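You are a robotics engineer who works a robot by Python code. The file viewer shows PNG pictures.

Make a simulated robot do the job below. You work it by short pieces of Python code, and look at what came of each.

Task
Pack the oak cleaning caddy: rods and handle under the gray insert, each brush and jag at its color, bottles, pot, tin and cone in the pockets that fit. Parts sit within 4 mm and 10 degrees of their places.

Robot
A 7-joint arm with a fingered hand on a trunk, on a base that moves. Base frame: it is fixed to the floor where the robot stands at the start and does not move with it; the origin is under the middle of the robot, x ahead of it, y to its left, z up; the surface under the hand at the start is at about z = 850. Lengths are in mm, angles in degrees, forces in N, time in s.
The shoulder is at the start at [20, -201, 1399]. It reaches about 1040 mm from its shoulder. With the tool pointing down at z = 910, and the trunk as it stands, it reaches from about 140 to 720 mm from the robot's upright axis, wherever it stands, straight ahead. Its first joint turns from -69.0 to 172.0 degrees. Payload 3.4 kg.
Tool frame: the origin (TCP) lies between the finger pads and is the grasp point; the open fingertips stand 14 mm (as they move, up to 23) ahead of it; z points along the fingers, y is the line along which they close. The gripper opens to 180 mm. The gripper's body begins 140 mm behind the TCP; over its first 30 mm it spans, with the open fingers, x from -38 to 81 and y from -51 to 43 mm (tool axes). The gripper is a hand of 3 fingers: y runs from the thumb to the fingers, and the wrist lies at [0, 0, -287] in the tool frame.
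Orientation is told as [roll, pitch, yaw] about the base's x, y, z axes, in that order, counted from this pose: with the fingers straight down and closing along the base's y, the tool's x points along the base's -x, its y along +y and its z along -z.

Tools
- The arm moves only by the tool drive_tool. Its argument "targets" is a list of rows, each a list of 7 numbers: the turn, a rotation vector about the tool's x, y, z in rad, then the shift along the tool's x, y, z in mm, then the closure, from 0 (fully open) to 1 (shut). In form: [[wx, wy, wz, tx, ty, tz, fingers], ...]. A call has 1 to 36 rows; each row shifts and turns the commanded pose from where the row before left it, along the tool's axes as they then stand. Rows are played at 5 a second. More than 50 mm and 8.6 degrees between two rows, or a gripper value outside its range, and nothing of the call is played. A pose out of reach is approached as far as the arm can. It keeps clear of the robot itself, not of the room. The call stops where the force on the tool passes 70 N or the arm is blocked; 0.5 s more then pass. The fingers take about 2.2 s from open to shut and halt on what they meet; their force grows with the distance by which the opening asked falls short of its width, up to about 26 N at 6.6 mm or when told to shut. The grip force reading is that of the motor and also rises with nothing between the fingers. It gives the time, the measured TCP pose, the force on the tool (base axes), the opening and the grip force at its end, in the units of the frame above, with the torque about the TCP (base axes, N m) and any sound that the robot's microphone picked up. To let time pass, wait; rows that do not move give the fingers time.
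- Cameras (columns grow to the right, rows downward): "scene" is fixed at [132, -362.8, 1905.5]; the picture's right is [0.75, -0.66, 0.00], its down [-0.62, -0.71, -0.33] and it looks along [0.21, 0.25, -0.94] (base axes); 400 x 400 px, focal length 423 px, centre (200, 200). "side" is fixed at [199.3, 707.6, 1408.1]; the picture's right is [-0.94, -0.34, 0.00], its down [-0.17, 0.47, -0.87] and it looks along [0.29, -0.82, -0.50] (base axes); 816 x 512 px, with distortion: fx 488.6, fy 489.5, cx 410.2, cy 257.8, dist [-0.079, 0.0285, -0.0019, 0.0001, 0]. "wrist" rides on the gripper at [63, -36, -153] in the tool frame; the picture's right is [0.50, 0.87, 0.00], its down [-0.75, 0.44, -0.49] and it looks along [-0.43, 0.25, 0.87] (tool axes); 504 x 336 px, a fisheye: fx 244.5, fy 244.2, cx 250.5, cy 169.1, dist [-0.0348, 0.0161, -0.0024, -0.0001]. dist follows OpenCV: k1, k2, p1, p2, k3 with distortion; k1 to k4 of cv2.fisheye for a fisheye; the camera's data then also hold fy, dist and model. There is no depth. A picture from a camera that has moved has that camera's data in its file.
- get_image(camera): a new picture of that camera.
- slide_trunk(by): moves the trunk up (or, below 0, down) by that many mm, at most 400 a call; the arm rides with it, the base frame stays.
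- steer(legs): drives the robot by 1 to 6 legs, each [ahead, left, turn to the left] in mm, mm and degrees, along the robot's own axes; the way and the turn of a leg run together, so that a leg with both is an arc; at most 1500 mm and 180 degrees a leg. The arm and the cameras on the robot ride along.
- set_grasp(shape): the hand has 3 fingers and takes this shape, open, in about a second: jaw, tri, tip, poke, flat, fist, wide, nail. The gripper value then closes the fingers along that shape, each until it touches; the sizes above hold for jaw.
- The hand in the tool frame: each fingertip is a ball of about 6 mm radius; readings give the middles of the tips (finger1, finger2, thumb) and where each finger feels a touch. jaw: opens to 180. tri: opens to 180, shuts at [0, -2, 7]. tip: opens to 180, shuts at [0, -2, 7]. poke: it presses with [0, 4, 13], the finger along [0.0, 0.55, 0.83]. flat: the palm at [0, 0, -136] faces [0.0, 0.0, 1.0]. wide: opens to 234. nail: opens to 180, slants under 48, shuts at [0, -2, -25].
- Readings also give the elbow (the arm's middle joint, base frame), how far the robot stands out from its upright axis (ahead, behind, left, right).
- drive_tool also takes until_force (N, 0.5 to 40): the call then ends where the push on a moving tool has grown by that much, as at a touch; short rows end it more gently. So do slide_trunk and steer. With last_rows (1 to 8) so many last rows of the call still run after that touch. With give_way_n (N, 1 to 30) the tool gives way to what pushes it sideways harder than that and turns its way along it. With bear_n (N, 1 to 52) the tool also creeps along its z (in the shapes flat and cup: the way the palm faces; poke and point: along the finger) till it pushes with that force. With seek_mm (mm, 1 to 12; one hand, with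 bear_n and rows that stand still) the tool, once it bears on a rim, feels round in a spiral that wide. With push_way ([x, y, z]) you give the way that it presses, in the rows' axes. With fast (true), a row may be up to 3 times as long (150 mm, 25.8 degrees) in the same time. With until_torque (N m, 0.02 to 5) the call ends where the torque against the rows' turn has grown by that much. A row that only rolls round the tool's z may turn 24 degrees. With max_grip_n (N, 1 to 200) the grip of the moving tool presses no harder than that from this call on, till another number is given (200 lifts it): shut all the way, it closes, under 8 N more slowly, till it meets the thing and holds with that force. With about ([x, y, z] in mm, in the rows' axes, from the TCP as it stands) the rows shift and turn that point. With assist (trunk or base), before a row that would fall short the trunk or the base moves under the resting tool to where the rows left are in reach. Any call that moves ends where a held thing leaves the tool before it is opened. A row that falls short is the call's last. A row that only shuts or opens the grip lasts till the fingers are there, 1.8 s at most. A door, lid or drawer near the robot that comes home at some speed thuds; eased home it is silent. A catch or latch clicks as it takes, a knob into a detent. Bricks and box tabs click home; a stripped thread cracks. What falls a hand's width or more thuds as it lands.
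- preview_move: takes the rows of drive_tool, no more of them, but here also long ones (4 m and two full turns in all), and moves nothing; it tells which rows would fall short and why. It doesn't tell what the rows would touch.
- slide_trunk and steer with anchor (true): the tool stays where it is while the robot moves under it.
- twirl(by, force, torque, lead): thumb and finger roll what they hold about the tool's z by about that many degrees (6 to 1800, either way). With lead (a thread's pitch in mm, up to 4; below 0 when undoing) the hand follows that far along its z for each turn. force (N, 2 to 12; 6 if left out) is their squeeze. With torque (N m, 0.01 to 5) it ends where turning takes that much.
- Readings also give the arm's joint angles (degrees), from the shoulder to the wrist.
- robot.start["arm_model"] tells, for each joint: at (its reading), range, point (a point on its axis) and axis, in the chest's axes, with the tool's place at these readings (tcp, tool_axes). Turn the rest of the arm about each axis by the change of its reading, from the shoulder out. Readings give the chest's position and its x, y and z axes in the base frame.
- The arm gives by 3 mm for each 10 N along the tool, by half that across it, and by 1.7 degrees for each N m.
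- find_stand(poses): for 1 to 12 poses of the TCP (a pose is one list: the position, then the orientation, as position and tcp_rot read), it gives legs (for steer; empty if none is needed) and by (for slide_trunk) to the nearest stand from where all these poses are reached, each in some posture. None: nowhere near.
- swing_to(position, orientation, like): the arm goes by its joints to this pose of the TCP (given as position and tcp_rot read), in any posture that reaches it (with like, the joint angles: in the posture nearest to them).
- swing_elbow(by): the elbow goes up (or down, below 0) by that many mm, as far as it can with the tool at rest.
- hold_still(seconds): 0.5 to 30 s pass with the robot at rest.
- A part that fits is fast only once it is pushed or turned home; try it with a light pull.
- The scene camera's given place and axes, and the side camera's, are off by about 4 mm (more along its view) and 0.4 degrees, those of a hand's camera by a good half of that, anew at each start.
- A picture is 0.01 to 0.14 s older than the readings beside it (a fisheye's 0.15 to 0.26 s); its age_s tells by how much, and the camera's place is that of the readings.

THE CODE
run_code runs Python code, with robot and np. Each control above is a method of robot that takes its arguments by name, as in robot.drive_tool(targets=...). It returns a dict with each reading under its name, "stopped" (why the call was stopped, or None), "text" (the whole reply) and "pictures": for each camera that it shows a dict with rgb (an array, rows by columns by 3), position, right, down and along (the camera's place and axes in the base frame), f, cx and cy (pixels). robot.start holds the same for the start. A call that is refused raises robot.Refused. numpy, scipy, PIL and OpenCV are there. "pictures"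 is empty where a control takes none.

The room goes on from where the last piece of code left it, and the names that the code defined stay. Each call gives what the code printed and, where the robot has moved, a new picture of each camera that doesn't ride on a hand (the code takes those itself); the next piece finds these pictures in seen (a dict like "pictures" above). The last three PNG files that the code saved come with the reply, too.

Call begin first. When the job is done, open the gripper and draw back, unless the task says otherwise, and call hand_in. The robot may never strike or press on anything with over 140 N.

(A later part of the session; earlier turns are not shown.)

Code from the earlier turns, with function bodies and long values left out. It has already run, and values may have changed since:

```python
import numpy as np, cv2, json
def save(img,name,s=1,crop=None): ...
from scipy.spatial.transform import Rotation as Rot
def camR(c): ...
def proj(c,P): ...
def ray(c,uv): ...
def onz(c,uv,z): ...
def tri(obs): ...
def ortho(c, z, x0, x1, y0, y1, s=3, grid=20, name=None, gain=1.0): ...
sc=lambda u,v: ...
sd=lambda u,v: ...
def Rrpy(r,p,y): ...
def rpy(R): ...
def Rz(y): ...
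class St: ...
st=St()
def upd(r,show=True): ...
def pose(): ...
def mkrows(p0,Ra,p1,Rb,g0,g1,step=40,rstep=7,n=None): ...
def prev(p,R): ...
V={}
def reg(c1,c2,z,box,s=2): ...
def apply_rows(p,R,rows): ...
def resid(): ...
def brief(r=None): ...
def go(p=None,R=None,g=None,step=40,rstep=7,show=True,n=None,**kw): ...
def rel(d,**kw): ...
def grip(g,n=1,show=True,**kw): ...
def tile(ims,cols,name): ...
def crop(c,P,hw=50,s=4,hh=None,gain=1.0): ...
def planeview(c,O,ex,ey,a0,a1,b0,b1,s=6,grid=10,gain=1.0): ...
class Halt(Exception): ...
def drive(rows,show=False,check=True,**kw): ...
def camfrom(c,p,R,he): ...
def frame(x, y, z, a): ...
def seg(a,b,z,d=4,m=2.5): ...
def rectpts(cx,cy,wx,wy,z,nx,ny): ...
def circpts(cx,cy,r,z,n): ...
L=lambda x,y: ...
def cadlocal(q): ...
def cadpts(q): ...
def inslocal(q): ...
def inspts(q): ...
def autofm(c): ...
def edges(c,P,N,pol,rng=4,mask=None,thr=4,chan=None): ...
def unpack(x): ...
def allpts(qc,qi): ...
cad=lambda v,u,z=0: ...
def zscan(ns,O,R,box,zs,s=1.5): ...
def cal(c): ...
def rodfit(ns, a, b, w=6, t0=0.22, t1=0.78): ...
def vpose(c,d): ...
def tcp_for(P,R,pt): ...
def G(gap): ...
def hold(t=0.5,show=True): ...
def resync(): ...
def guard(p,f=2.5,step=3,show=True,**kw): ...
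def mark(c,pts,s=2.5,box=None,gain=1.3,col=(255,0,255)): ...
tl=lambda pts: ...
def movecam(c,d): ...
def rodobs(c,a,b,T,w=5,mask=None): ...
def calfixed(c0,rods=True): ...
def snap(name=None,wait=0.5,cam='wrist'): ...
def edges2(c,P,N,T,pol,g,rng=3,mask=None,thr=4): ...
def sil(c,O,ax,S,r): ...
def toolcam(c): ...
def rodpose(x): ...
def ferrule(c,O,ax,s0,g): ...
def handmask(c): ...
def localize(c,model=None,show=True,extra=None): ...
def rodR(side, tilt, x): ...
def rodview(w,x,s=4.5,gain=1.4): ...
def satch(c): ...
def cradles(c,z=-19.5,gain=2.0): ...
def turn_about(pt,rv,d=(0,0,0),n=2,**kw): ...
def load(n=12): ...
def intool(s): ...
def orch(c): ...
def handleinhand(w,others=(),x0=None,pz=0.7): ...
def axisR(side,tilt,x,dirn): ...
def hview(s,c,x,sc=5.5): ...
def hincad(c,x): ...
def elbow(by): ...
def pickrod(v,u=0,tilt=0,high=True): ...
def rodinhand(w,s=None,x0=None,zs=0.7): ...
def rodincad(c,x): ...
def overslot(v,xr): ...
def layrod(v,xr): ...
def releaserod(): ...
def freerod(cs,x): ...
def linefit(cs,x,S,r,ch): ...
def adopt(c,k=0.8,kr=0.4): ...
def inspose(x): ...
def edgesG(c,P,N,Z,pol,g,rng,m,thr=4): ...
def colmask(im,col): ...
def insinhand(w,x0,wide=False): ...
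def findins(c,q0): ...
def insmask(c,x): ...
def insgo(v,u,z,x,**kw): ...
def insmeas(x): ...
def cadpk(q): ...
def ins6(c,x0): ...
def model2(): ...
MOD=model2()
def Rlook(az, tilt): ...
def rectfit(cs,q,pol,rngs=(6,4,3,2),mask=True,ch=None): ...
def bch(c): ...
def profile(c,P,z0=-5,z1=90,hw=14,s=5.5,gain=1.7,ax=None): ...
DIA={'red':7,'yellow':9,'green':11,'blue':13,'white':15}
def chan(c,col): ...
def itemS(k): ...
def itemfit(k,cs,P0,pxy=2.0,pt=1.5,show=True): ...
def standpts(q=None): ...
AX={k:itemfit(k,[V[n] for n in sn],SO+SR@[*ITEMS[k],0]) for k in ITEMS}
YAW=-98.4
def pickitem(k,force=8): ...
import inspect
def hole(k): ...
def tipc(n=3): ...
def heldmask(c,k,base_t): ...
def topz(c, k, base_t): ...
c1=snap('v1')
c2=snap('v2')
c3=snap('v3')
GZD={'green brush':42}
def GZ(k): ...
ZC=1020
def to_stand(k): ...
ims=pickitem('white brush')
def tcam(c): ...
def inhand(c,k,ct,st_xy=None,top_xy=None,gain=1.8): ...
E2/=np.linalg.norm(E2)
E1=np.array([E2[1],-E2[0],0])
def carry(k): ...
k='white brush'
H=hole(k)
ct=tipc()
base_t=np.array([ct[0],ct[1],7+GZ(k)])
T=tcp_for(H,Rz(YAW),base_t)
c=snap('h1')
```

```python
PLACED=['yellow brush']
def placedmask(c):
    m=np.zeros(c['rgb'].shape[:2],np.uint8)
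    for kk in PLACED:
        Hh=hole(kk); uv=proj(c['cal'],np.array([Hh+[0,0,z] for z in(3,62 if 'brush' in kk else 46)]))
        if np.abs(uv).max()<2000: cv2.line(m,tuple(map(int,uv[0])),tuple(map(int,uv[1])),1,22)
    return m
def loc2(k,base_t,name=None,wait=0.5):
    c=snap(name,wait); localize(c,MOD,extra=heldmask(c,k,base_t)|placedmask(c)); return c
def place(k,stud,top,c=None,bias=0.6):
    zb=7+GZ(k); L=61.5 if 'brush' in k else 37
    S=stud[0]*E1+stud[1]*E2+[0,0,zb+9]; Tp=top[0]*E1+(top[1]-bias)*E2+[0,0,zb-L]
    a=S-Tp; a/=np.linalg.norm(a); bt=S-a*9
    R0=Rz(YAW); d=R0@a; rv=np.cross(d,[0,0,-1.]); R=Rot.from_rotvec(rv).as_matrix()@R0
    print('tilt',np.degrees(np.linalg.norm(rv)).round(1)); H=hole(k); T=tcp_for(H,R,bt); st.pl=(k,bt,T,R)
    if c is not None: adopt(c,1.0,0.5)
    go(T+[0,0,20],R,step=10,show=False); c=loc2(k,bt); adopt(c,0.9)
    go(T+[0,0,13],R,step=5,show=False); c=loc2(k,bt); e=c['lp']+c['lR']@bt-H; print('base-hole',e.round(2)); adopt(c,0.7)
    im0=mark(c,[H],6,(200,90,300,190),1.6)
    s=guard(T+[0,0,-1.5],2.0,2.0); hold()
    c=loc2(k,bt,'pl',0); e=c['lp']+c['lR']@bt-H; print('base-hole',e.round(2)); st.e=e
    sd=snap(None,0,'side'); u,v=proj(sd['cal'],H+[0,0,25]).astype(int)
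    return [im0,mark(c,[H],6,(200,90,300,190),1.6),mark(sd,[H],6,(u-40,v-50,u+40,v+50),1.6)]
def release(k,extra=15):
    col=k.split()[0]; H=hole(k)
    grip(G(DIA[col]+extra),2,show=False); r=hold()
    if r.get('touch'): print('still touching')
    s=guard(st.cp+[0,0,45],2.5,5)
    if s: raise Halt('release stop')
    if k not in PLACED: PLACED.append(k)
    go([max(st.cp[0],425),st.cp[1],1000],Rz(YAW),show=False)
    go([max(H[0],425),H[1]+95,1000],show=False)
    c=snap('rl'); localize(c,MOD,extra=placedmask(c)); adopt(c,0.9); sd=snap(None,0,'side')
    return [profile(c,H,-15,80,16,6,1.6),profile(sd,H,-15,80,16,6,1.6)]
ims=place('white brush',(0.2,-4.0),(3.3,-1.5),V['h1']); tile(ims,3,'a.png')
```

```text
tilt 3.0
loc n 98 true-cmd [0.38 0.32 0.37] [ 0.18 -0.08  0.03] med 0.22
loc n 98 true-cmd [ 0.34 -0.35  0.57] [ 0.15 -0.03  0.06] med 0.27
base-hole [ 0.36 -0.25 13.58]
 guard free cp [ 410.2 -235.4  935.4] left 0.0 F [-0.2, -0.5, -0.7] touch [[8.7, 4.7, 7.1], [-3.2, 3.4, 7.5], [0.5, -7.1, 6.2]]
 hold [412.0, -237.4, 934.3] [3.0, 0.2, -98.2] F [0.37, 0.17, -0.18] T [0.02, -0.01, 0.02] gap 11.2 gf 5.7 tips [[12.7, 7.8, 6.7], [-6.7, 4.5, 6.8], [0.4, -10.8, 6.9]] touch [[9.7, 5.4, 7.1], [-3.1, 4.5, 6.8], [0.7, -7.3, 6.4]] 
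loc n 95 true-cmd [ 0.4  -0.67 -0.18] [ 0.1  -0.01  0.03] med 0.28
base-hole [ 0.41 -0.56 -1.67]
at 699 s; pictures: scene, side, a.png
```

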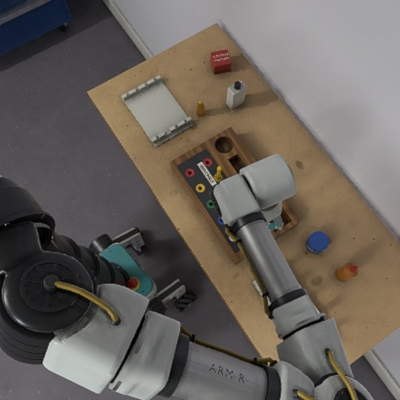

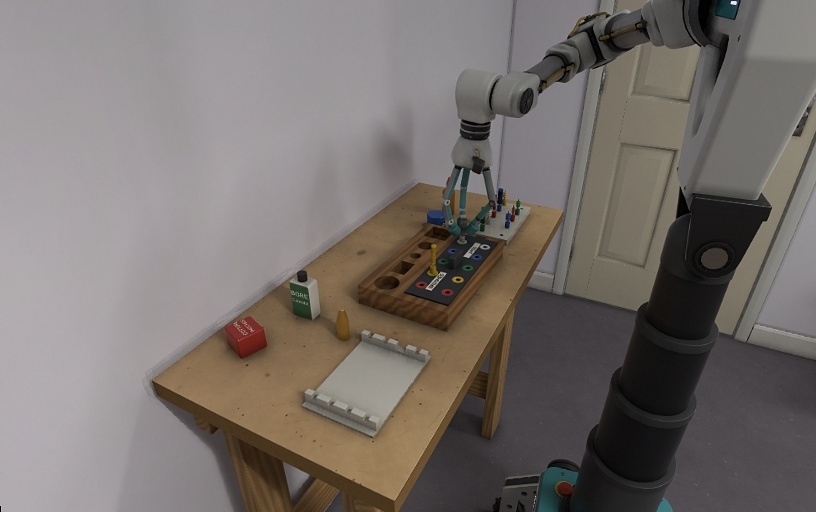

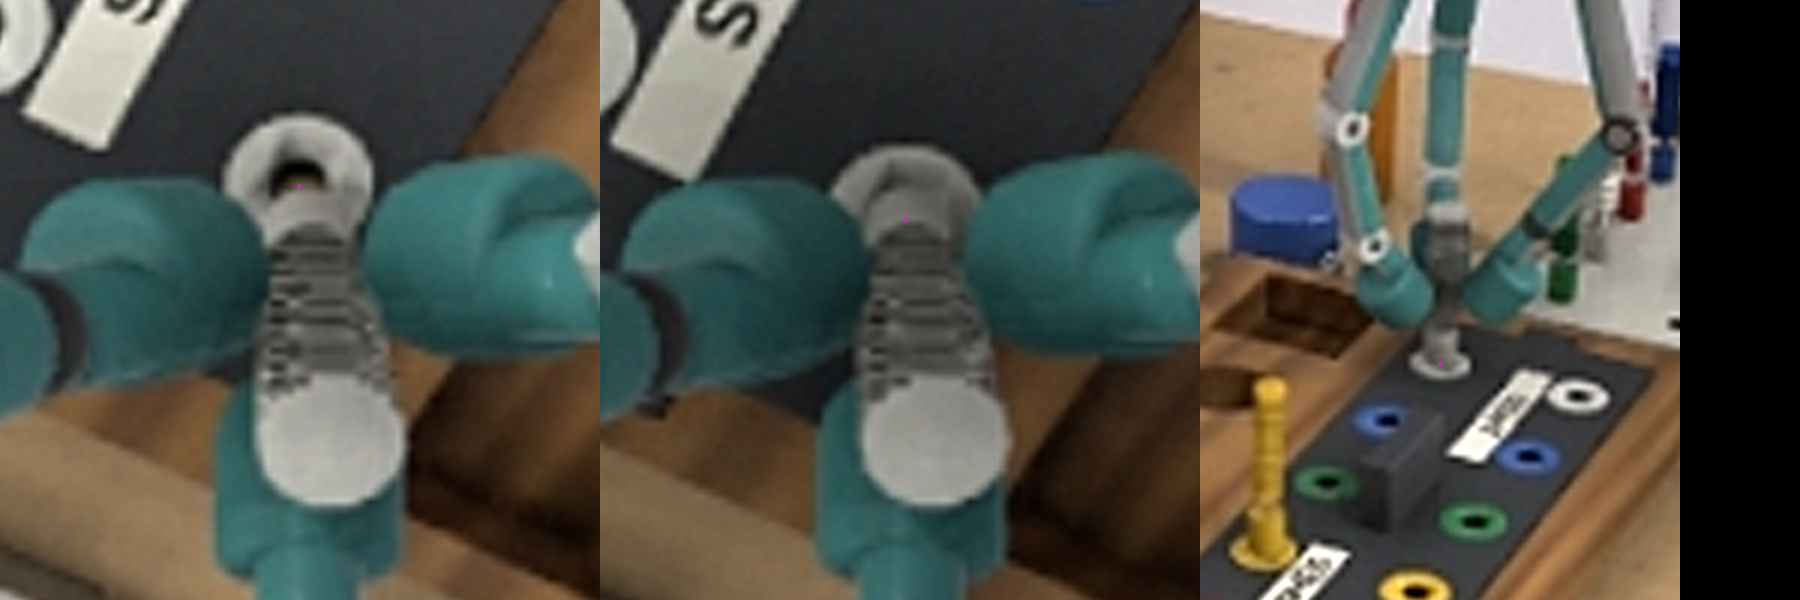

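```python
k,bt,T,R=st.pl; H=hole(k)
for i in range(6):
    go(st.cp+[0,0,-0.8],show=False); r=hold(0.5,False); print(st.cp[2].round(1),r['position'],r['mean force'])
    if r['mean force'][2]>1.5: break
c=loc2(k,bt,'pl',0); e=c['lp']+c['lR']@bt-H; print('base-hole',e.round(2))
tile(inhand(c,k,ct,0.2*E1[:2]-4*E2[:2],3.3*E1[:2]-1.5*E2[:2]),2,'a.png')
```

```text
934.6 [411.3, -235.2, 934.8] [0.34, -0.38, 0.88]
933.8 [411.3, -235.2, 934.8] [0.02, -0.07, 1.4]
933.0 [411.3, -236.1, 934.2] [0.05, -0.07, 2.39]
loc n 96 true-cmd [ 0.16 -0.75  1.18] [ 0.13 -0.04  0.03] med 0.29
base-hole [ 0.19 -0.62 -2.7 ]
at 701 s; pictures: scene, side, a.png
```

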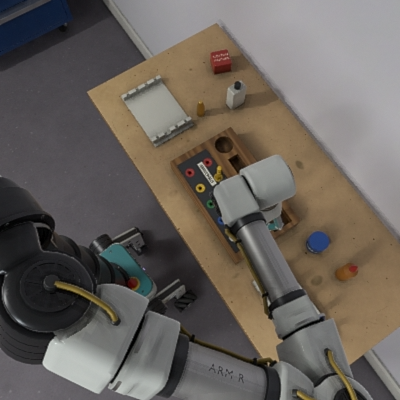

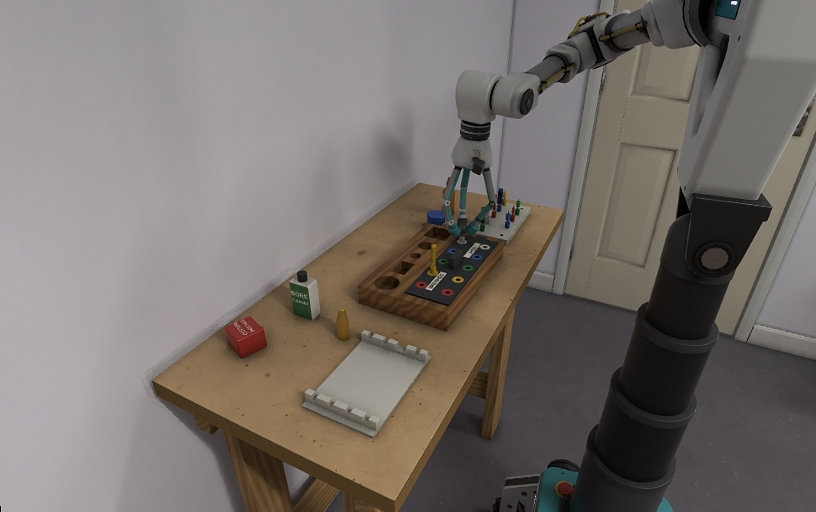

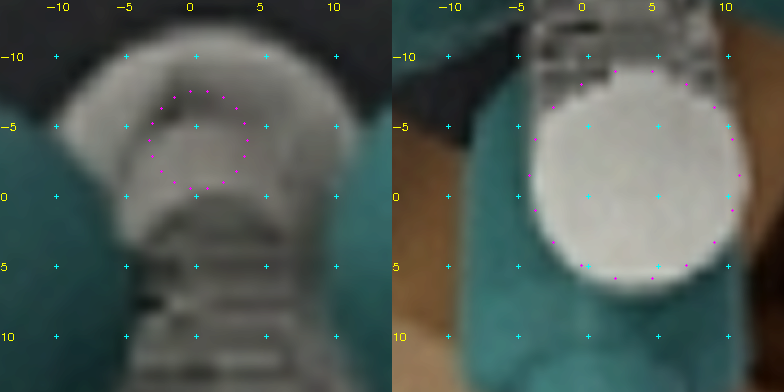

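```python
go(st.cp+[0,0,1.5],show=False)
ims=release('white brush'); tile(ims,2,'a.png')
def fetch(k):
    global ct,H
    to_stand(k); ims=pickitem(k); tile(ims,3,'b.png')
    carry(k); H=hole(k); ct=tipc()
    base_t=np.array([ct[0],ct[1],7+GZ(k)]); T=tcp_for(H,Rz(YAW),base_t)
    go(T+[0,0,45],step=20)
    c=loc2(k,base_t,'h1'); print(ct@E1,ct@E2)
    tile(inhand(c,k,ct),2,'c.png')
fetch('green brush')
```

```text
hold [411.1, -236.4, 934.6] [3.0, 0.4, -98.4] F [-0.4, 0.42, 0.06] T [-0.02, -0.04, 0.03] gap 28.7 gf 0.0 tips [[18.3, 10.2, 7.3], [-17.5, 11.0, 7.2], [-0.1, -21.4, 7.5]] touch None 
 guard free cp [ 410.2 -235.4  979.5] left 0.0 F [-0.9, -0.5, -0.2] touch None
loc n 121 true-cmd [ 0.97 -1.3   0.94] [-0.04 -0.05  0.04] med 0.25
green brush [ 0.6   0.2   0.    0.   -0.07] [7]
 guard free cp [ 392.2 -360.8  914.8] left 0.0 F [0.2, -0.5, -0.3] touch None
 hold [392.6, -359.9, 912.0] [0.2, 0.1, -98.4] F [0.26, -0.32, -0.12] T [0.0, -0.04, -0.01] gap 7.5 gf 5.8 tips [[7.5, 5.3, 6.2], [-9.5, 6.2, 6.8], [0.0, -9.7, 7.3]] touch [[4.2, 4.1, 7.4], [-5.8, 4.5, 7.4], [-0.6, -4.9, 7.1]] 
 guard free cp [ 392.2 -360.8  936.8] left 0.0 F [-0.9, 0.9, -0.4] touch [[4.3, 3.6, 6.3], [-5.8, 4.5, 6.8], [-0.5, -5.4, 7.3]]
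 hold [392.3, -360.2, 933.1] [0.2, 0.1, -98.4] F [0.11, -0.21, 0.05] T [0.0, 0.02, 0.0] gap 7.1 gf 5.4 tips [[8.8, 4.8, 7.0], [-8.4, 6.0, 7.2], [0.0, -9.7, 7.3]] touch [[3.7, 4.0, 6.4], [-6.2, 4.3, 7.5], [-1.1, -5.1, 7.1]] 
 tips [[7.6, 5.9, 7.9], [-8.4, 6.0, 7.2], [0.0, -9.7, 7.3]] centre [-0.44  0.16] r 9.87
t 729.5 p [427.2, -132.1, 988.3] rot [-0.1, 0.0, -98.3] res [ 1.3  0.3 -3.6  0.   0.1  0.1] F [-0.4, -0.5, 0.4] gap 7.1 gf 5.8  {'touch': [[4.8, 3.7, 7.8], [-5.4, 3.5, 7.6], [-0.8, -4.0, 6.7]]}
loc n 115 true-cmd [ 0.88  0.63 -2.42] [-0.02  0.05  0.06] med 0.22
-0.07420384437331222 0.4599500854138588
at 730 s; pictures: scene, side, a.png, b.png, c.png
```

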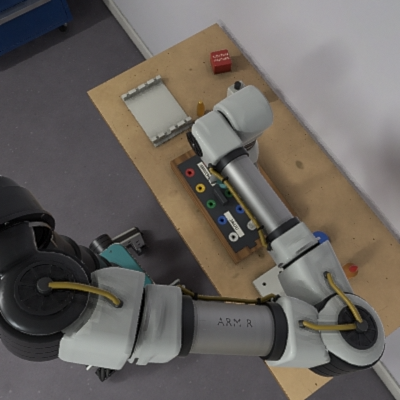

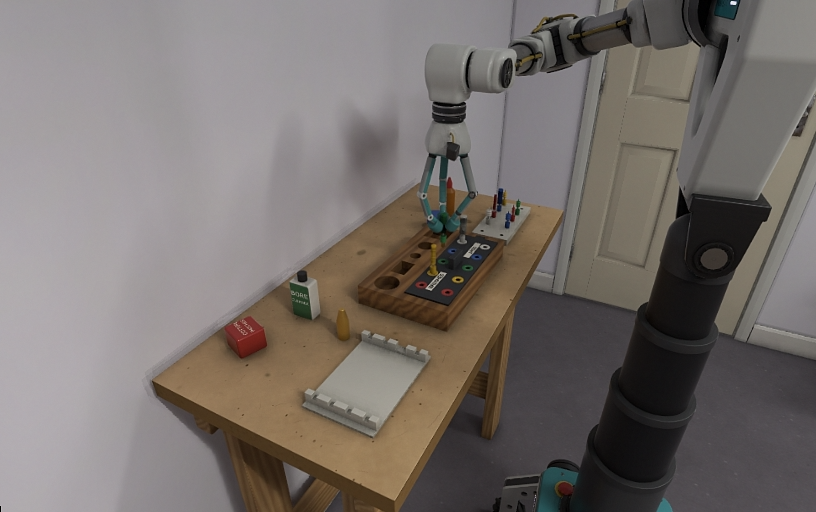

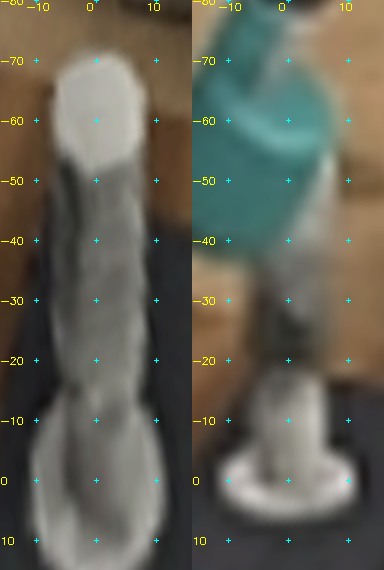

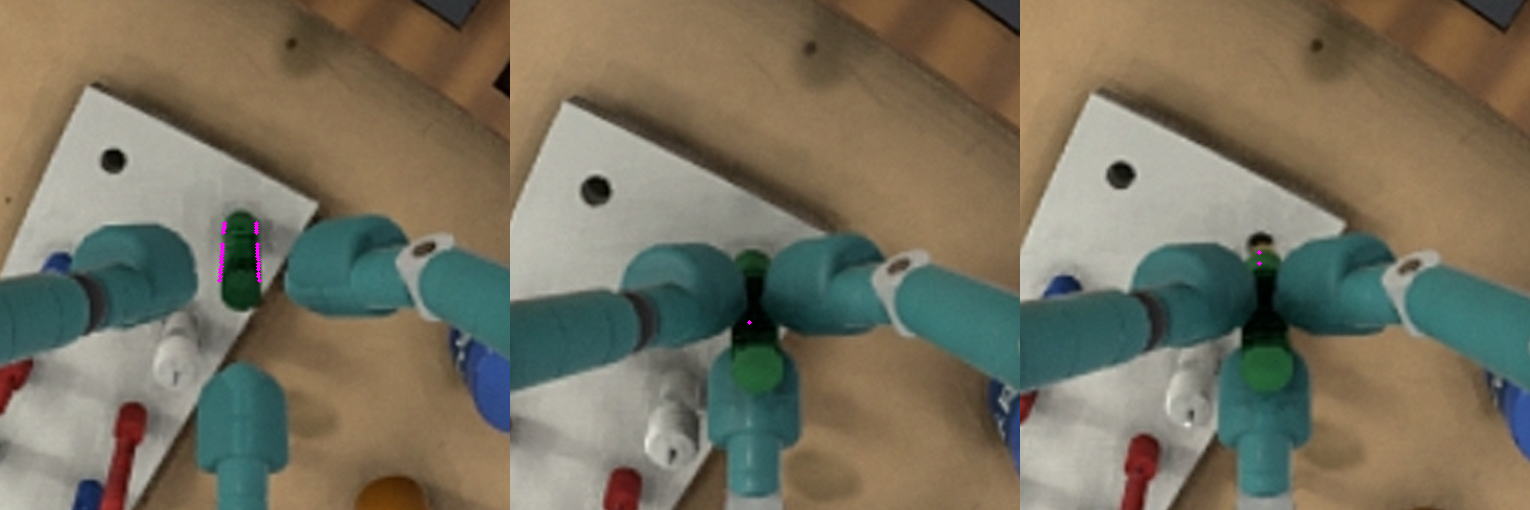

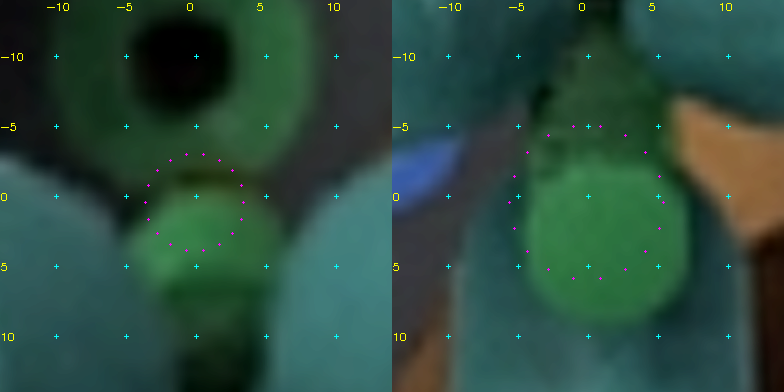

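```python
def place(k,stud,top,c=None,dz=1.5):
    zb=7+GZ(k)-dz; L=61.5 if 'brush' in k else 37
    C=tcam(V['h1'])['position']
    def corr(q,z):
        P=q[0]*E1+q[1]*E2+[0,0,z+dz]; return C+(P-C)*(z-C[2])/(P[2]-C[2])
    S=corr(stud,zb+9); Tp=corr(top,zb-L)
    a=S-Tp; a/=np.linalg.norm(a); bt=S-a*9
    R0=Rz(YAW); d=R0@a; rv=np.cross(d,[0,0,-1.]); R=Rot.from_rotvec(rv).as_matrix()@R0
    print('tilt',np.degrees(np.linalg.norm(rv)).round(1),'bt',bt.round(1)); H=hole(k); T=tcp_for(H,R,bt); st.pl=(k,bt,T,R)
    if c is not None: adopt(c,1.0,0.5)
    go(T+[0,0,20],R,step=10,show=False); c=loc2(k,bt); adopt(c,0.9)
    go(T+[0,0,13],R,step=5,show=False); c=loc2(k,bt); e=c['lp']+c['lR']@bt-H; print('base-hole',e.round(2)); adopt(c,0.7)
    im0=mark(c,[H],5,(200,90,300,190),1.6)
    s=guard(T+[0,0,0.5],2.0,2.0)
    if not s:
        for i in range(7):
            r=hold(0.5,False); print('  ',st.cp[2].round(1),r['mean force'])
            if r['mean force'][2]>1.3: break
            go(st.cp+[0,0,-0.8],show=False)
    hold()
    c=loc2(k,bt,'pl',0); e=c['lp']+c['lR']@bt-H; print('base-hole',e.round(2)); st.e=e
    sd=snap(None,0,'side'); u,v=proj(sd['cal'],H+[0,0,25]).astype(int)
    return [im0,mark(c,[H],5,(200,90,300,190),1.6),mark(sd,[H],5,(u-40,v-50,u+40,v+50),1.6)]
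ims=place('green brush',(0.8,1.7),(1.4,3.4),V['h1'],3.2); tile(ims,3,'a.png')
```

```text
tilt 1.0 bt [-0.2  1.1 45.8]
loc n 125 true-cmd [-0.79 -0.3   0.68] [0.01 0.04 0.07] med 0.22
loc n 128 true-cmd [0.39 0.71 0.2 ] [ 0.02 -0.02  0.06] med 0.2
base-hole [ 0.41  0.73 13.2 ]
 guard free cp [ 424.3 -131.9  944.1] left 0.0 F [-0.1, 0.5, -1.0] touch [[5.2, 2.6, 6.7], [-4.4, 3.7, 7.0], [-0.5, -5.3, 7.2]]
   944.1 [-0.06, -0.07, -0.02]
   943.3 [0.17, -0.08, -0.06]
   942.5 [-0.12, 0.12, 2.66]
 hold [424.5, -131.4, 943.8] [1.1, -0.4, -98.3] F [-0.02, 0.33, 2.82] T [-0.03, 0.01, 0.03] gap 8.9 gf 7.9 tips [[7.6, 4.9, 5.8], [-8.9, 4.9, 6.7], [-0.2, -8.0, 6.9]] touch [[5.3, 2.7, 6.0], [-5.2, 5.0, 6.9], [-0.7, -4.9, 7.4]] 
loc n 129 true-cmd [-0.66 -0.69 -0.13] [-0.01 -0.04  0.05] med 0.32
base-hole [-0.62 -0.68 -1.23]
at 738 s; pictures: scene, side, a.png
```

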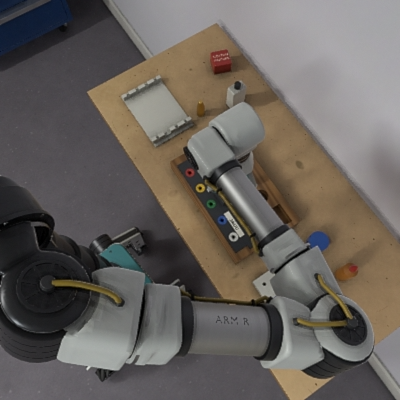

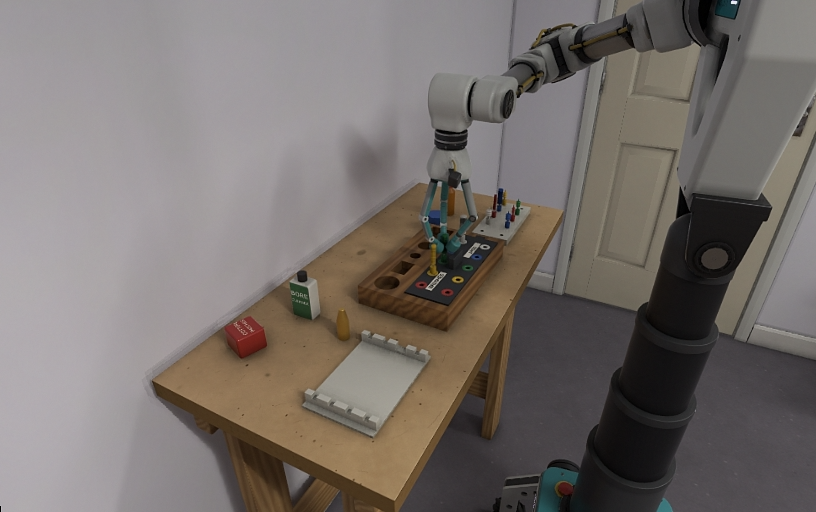

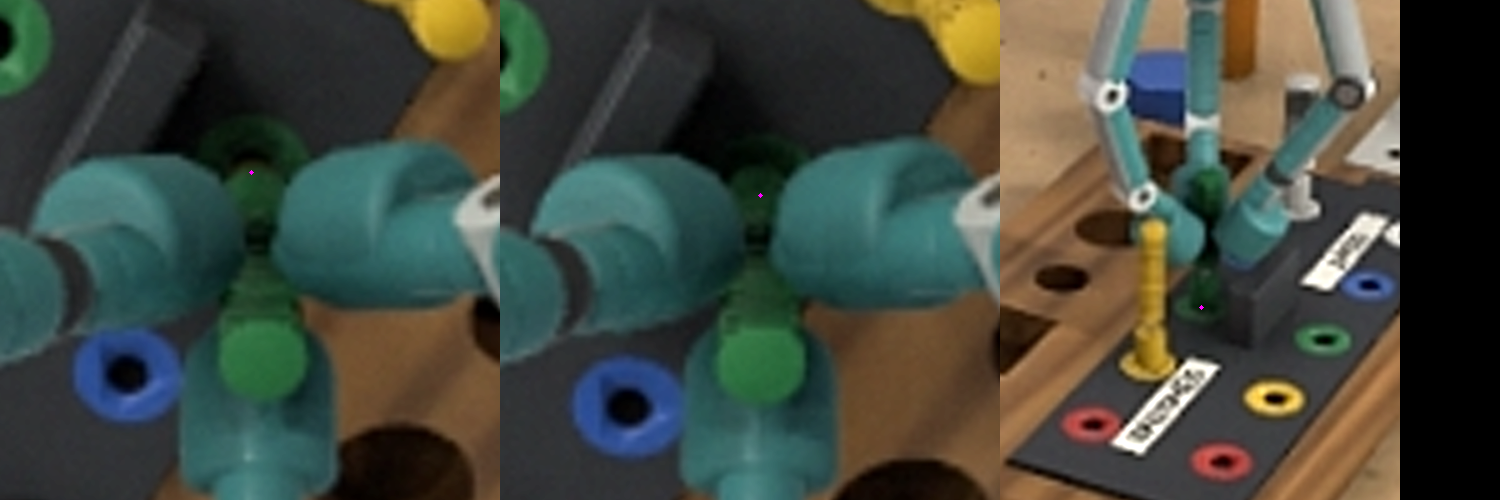

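```python
src=inspect.getsource(pickitem)
def meas_adopt(n=2,k=0.85):
    P=np.mean([hold(0.5,False)['position'] for i in range(n)],0); d=P-st.cp; st.cp=st.cp+k*d; return d
src=src.replace("    c=snap('pk');","    meas_adopt(1); go(T+[0,0,42 if 'brush' in k else 30],show=False)\n    c=snap('pk');")
src=src.replace("c1=snap(wait=0)","c1=snap(wait=0); st.dz=T[2]-0.5*(r['position'][2]+st.cp[2]); print('dz',st.dz)")
exec(src)
go(st.cp+[0,0,1.2],show=False)
ims=release('green brush'); tile(ims,2,'a.png')
fetch('red brush')
```

```text
hold [423.3, -133.2, 942.6] [1.0, -0.3, -98.3] F [-0.1, -0.24, -0.35] T [0.01, -0.01, 0.05] gap 25.5 gf 0.0 tips [[16.4, 8.9, 7.2], [-15.6, 9.6, 7.1], [0.4, -19.7, 6.5]] touch None 
 guard free cp [ 424.3 -131.9  988.7] left 0.0 F [0.0, 0.3, 0.2] touch None
loc n 100 true-cmd [-1.55 -0.82 -1.59] [ 0.13 -0.03 -0.4 ] med 0.24
red brush [ 0.3   0.1   0.01 -0.   -0.29] [33]
 guard free cp [ 380.4 -448.4  904.8] left 0.0 F [-0.9, -0.4, 1.0] touch None
 hold [381.1, -450.9, 907.0] [0.0, 0.4, -98.3] F [-0.1, -0.26, 0.32] T [0.03, -0.03, 0.01] gap 4.0 gf 8.1 tips [[6.9, 3.3, 6.4], [-8.1, 4.3, 6.2], [-0.1, -5.4, 6.3]] touch [[3.5, 2.6, 6.7], [-4.1, 2.3, 7.0], [-0.2, -0.9, 6.7]] 
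dz -1.1110872533359952
 guard free cp [ 380.4 -448.4  926.8] left 0.0 F [-0.3, -0.2, -0.2] touch [[4.8, 4.7, 6.6], [-4.2, 3.9, 7.8], [-0.4, -1.4, 7.1]]
 hold [381.2, -447.5, 928.9] [0.0, 0.4, -98.3] F [0.08, 0.2, -0.56] T [-0.01, -0.01, 0.01] gap 3.6 gf 8.2 tips [[8.4, 5.0, 6.8], [-7.6, 4.8, 6.9], [-0.1, -5.4, 6.3]] touch [[3.6, 4.3, 7.2], [-4.4, 4.9, 6.6], [0.5, -0.2, 6.6]] 
 tips [[8.4, 5.0, 6.8], [-7.6, 4.8, 6.9], [0.0, -4.8, 7.0]] centre [0.42 3.34] r 8.15
t 771.3 p [438.8, -35.2, 981.8] rot [-0.1, 0.2, -98.3] res [ 1.6 -1.7 -0.1  0.2  0.1  0.1] F [0.1, -0.4, 0.9] gap 2.6 gf 7.9  {'touch': [[3.9, 4.2, 7.6], [-3.4, 4.0, 7.5], [-0.2, -1.3, 6.4]]}
loc n 80 true-cmd [ 0.95 -2.33  0.08] [ 0.1  -0.01  0.08] med 0.22
3.1084358268766294 1.29309569150439
at 772 s; pictures: scene, side, a.png, b.png, c.png
```

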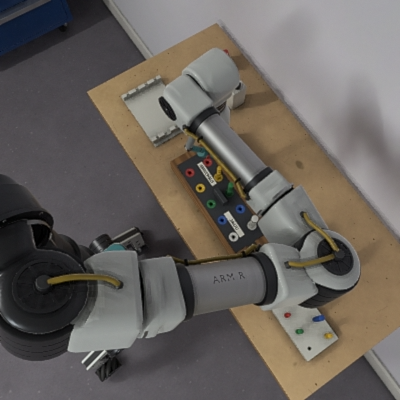

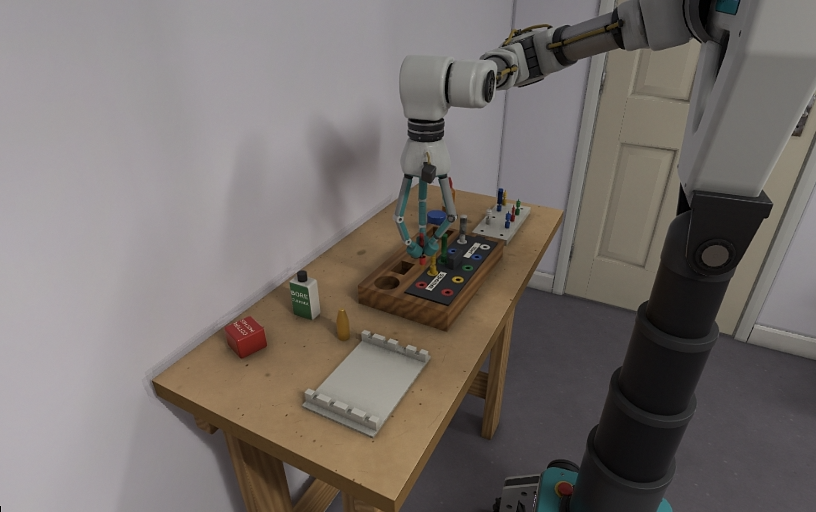

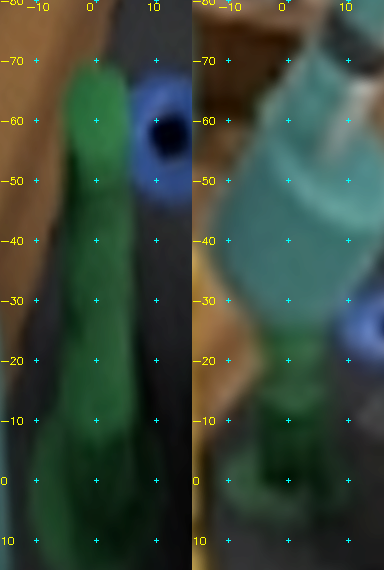

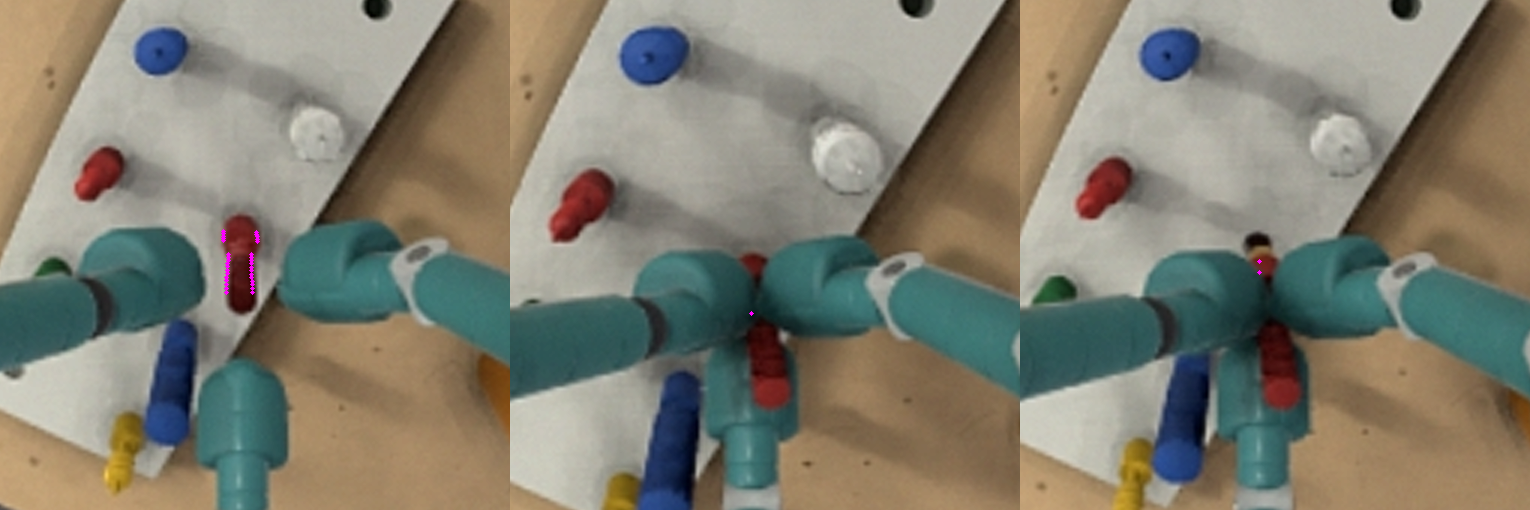

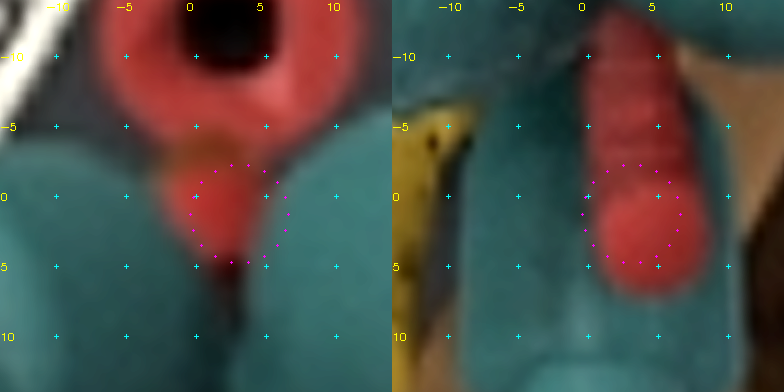

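```python
ims=place('red brush',(1.0,-1.0),(4.5,3.2),V['h1'],0.0); tile(ims,3,'a.png')
```

```text
tilt 4.4 bt [ 1.1  1.  39. ]
loc n 77 true-cmd [-0.65  1.79  1.52] [-0.1  -0.11  0.04] med 0.23
loc n 78 true-cmd [0.79 0.39 0.6 ] [-0.08 -0.16  0.05] med 0.24
base-hole [ 0.9   0.34 13.62]
 guard free cp [436.8 -33.1 937.2] left 0.0 F [0.1, -0.3, -0.2] touch [[4.7, 4.3, 6.7], [-3.6, 4.0, 7.0], [-0.4, -0.7, 7.5]]
   937.2 [-0.28, 0.49, -0.24]
   936.4 [0.18, 0.25, 0.4]
   935.6 [0.48, 0.0, 1.92]
 hold [436.2, -33.2, 934.8] [4.2, -1.6, -98.6] F [0.0, -0.29, 2.28] T [0.0, -0.05, 0.01] gap 3.2 gf 8.4 tips [[7.2, 5.0, 7.1], [-6.7, 4.9, 6.7], [0.0, -4.8, 7.0]] touch [[4.1, 3.7, 7.0], [-3.9, 4.4, 7.4], [-0.1, -0.9, 6.9]] 
loc n 74 true-cmd [-0.34  0.32 -0.1 ] [-0.07 -0.03 -0.01] med 0.21
base-hole [-0.27  0.26 -1.2 ]
at 780 s; pictures: scene, side, a.png
```

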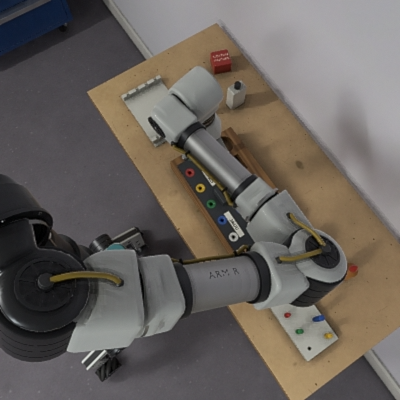

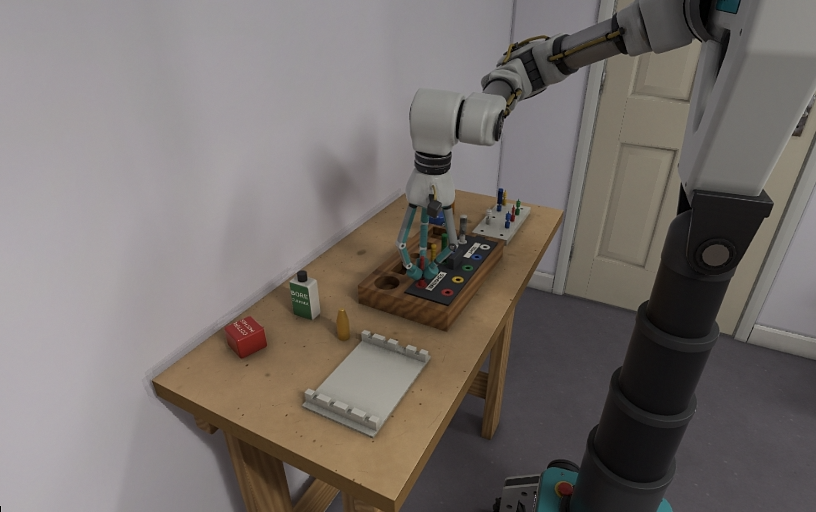

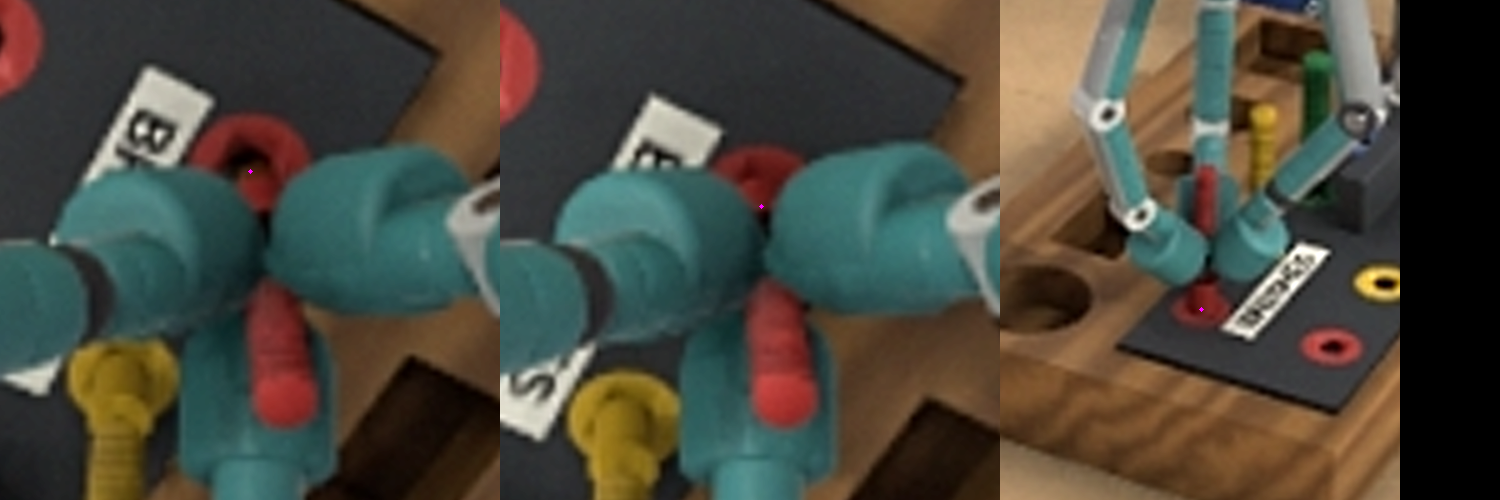

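```python
go(st.cp+[0,0,1.2],show=False)
ims=release('red brush',17); tile(ims,2,'a.png')
fetch('blue brush')
```

```text
hold [437.0, -33.5, 935.8] [4.2, -1.6, -98.6] F [-0.11, 0.39, -0.21] T [0.02, 0.01, -0.04] gap 23.2 gf 0.1 tips [[16.5, 8.7, 7.0], [-15.7, 9.1, 7.2], [-0.5, -18.3, 7.0]] touch None 
 guard free cp [436.8 -33.1 981.8] left 0.0 F [-0.6, 0.3, 0.5] touch None
loc n 92 true-cmd [-0.37 -2.19  0.7 ] [0.09 0.11 0.05] med 0.22
blue brush [-0.19 -0.54 -0.   -0.03 -0.45] [34]
 guard free cp [ 375.5 -492.3  904.8] left 0.0 F [-0.8, 0.1, -0.5] touch None
 hold [377.1, -492.3, 904.7] [-0.2, 0.1, -98.3] F [0.24, -0.51, 0.23] T [-0.01, -0.03, -0.02] gap 11.4 gf 7.8 tips [[8.8, 4.8, 7.2], [-9.8, 4.8, 6.4], [0.3, -11.4, 6.8]] touch [[6.1, 3.4, 7.5], [-5.1, 3.3, 7.2], [0.7, -6.7, 7.1]] 
dz 0.03905333636691921
 guard free cp [ 375.5 -492.3  926.8] left 0.0 F [0.3, 0.3, -0.6] touch [[5.9, 3.4, 7.8], [-5.4, 3.1, 7.0], [-0.2, -6.5, 6.8]]
 hold [375.8, -492.2, 927.0] [-0.2, 0.1, -98.3] F [0.3, -0.27, -0.09] T [0.05, 0.01, -0.04] gap 11.5 gf 7.8 tips [[8.8, 4.8, 7.2], [-9.8, 4.8, 6.4], [0.3, -11.4, 6.8]] touch [[5.9, 2.8, 7.5], [-4.8, 3.0, 6.5], [-0.6, -6.7, 7.3]] 
 tips [[8.8, 4.8, 7.2], [-9.8, 4.8, 6.4], [0.5, -11.5, 5.9]] centre [-0.5  -0.73] r 10.82
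t 811.1 p [421.5, -182.5, 983.0] rot [-0.1, 0.1, -98.4] res [ 2.  -0.5  1.1  0.1  0.1  0. ] F [0.6, -0.3, 0.4] gap 11.5 gf 7.9  {'touch': [[6.1, 2.9, 6.3], [-4.7, 3.3, 6.8], [-1.7, -7.1, 7.2]]}
loc n 110 true-cmd [1.13 0.05 1.32] [0.01 0.06 0.05] med 0.21
-0.8798095713622254 0.07312722695719602
at 812 s; pictures: scene, side, a.png, b.png, c.png
```

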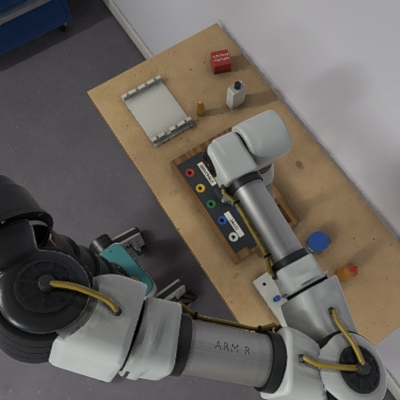

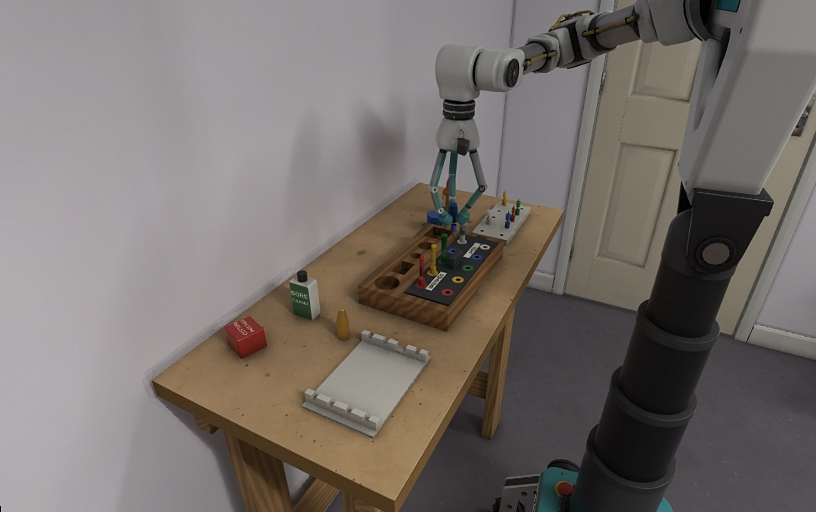

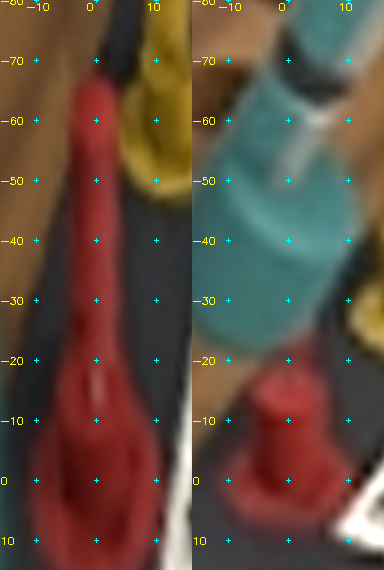

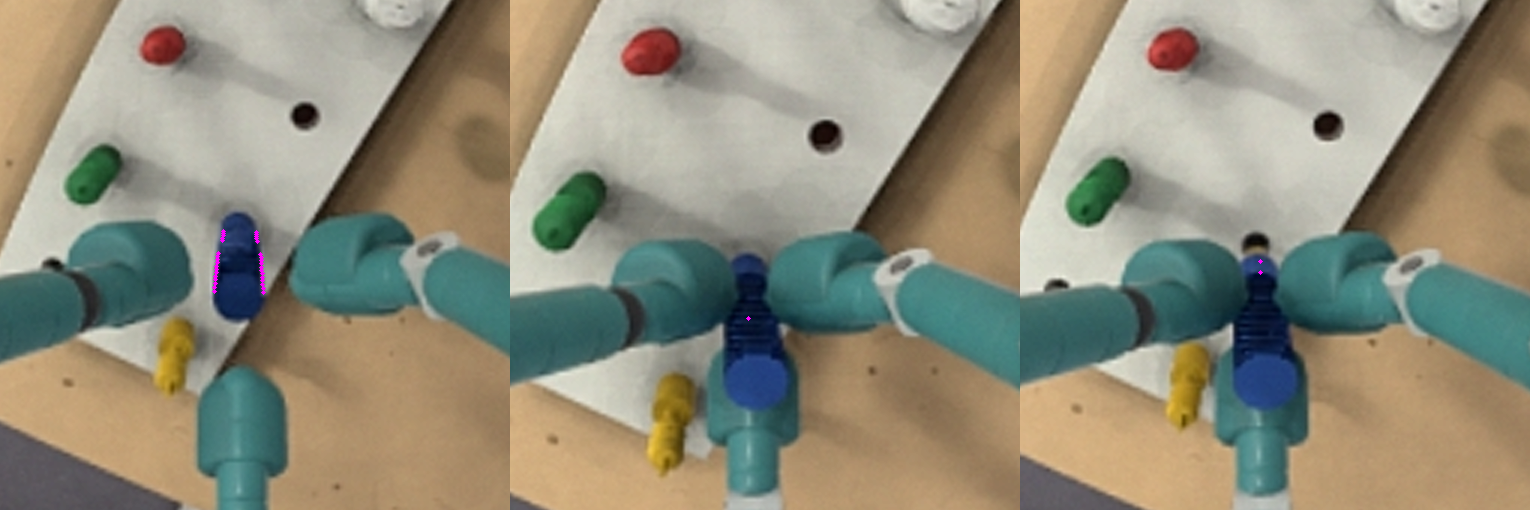

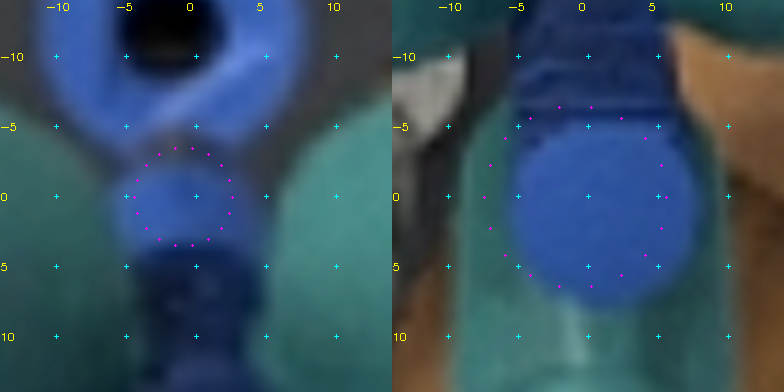

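```python
ims=place('blue brush',(-1.2,-0.6),(1.1,1.2),V['h1'],0.7); tile(ims,3,'a.png')
for z in(960,980,1000,1020):
  for kk in ['white jag','blue jag','green jag','yellow jag','red jag']:
    Hh=hole(kk); p=np.array([Hh[0],Hh[1],z]); print(z,kk,p.round(),robot.preview_move(targets=mkrows(st.cp,st.cR,p,Rz(YAW),1,1))['text'][:60])
```

```text
tilt 2.3 bt [ 0.1 -1.1 38.3]
loc n 104 true-cmd [-0.31  0.26 -0.61] [0.   0.02 0.07] med 0.23
loc n 103 true-cmd [-0.21 -0.29 -0.09] [-0.06  0.07  0.02] med 0.23
base-hole [-0.25 -0.33 12.91]
 guard free cp [ 418.3 -182.3  936.7] left 0.0 F [-1.3, 0.0, 0.8] touch [[6.0, 2.9, 6.9], [-5.6, 2.7, 7.0], [-0.6, -7.1, 7.1]]
   936.7 [0.09, 0.17, -0.09]
   935.9 [-0.14, -0.08, 0.12]
   935.1 [0.03, -0.04, 0.23]
   934.3 [-0.09, 0.15, 3.5]
 hold [419.3, -182.0, 934.7] [2.4, -0.1, -98.4] F [0.39, -0.28, 2.87] T [-0.01, 0.01, 0.02] gap 11.2 gf 7.9 tips [[8.8, 4.8, 7.2], [-9.8, 4.8, 6.4], [0.3, -11.5, 6.9]] touch [[6.1, 2.8, 6.3], [-4.3, 3.3, 7.6], [-0.3, -7.7, 7.2]] 
loc n 104 true-cmd [0.09 0.07 0.38] [-0.01 -0.06  0.03] med 0.27
base-hole [ 0.12  0.05 -1.52]
960 white jag [ 358. -224.  960.] every row is in reach
fingertips at the last pose, as now be
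960 blue jag [ 365. -174.  960.] every row is in reach
fingertips at the last pose, as now be
960 green jag [ 372. -125.  960.] every row is in reach
fingertips at the last pose, as now be
960 yellow jag [380. -75. 960.] every row is in reach
fingertips at the last pose, as now be
960 red jag [387. -26. 960.] every row is in reach
fingertips at the last pose, as now be
980 white jag [ 358. -224.  980.] every row is in reach
fingertips at the last pose, as now be
980 blue jag [ 365. -174.  980.] every row is in reach
fingertips at the last pose, as now be
980 green jag [ 372. -125.  980.] every row is in reach
fingertips at the last pose, as now be
980 yellow jag [380. -75. 980.] every row is in reach
fingertips at the last pose, as now be
980 red jag [387. -26. 980.] every row is in reach
fingertips at the last pose, as now be
1000 white jag [ 358. -224. 1000.] every row is in reach
fingertips at the last pose, as now be
1000 blue jag [ 365. -174. 1000.] every row is in reach
fingertips at the last pose, as now be
1000 green jag [ 372. -125. 1000.] every row is in reach
fingertips at the last pose, as now be
1000 yellow jag [ 380.  -75. 1000.] every row is in reach
fingertips at the last pose, as now be
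1000 red jag [ 387.  -26. 1000.] every row is in reach
fingertips at the last pose, as now be
1020 white jag [ 358. -224. 1020.] every row is in reach
fingertips at the last pose, as now be
1020 blue jag [ 365. -174. 1020.] every row is in reach
fingertips at the last pose, as now be
1020 green jag [ 372. -125. 1020.] every row is in reach
fingertips at the last pose, as now be
1020 yellow jag [ 380.  -75. 1020.] every row is in reach
fingertips at the last pose, as now be
1020 red jag [ 387.  -26. 1020.] every row is in reach
fingertips at the last pose, as now be
at 820 s; pictures: scene, side, a.png
```

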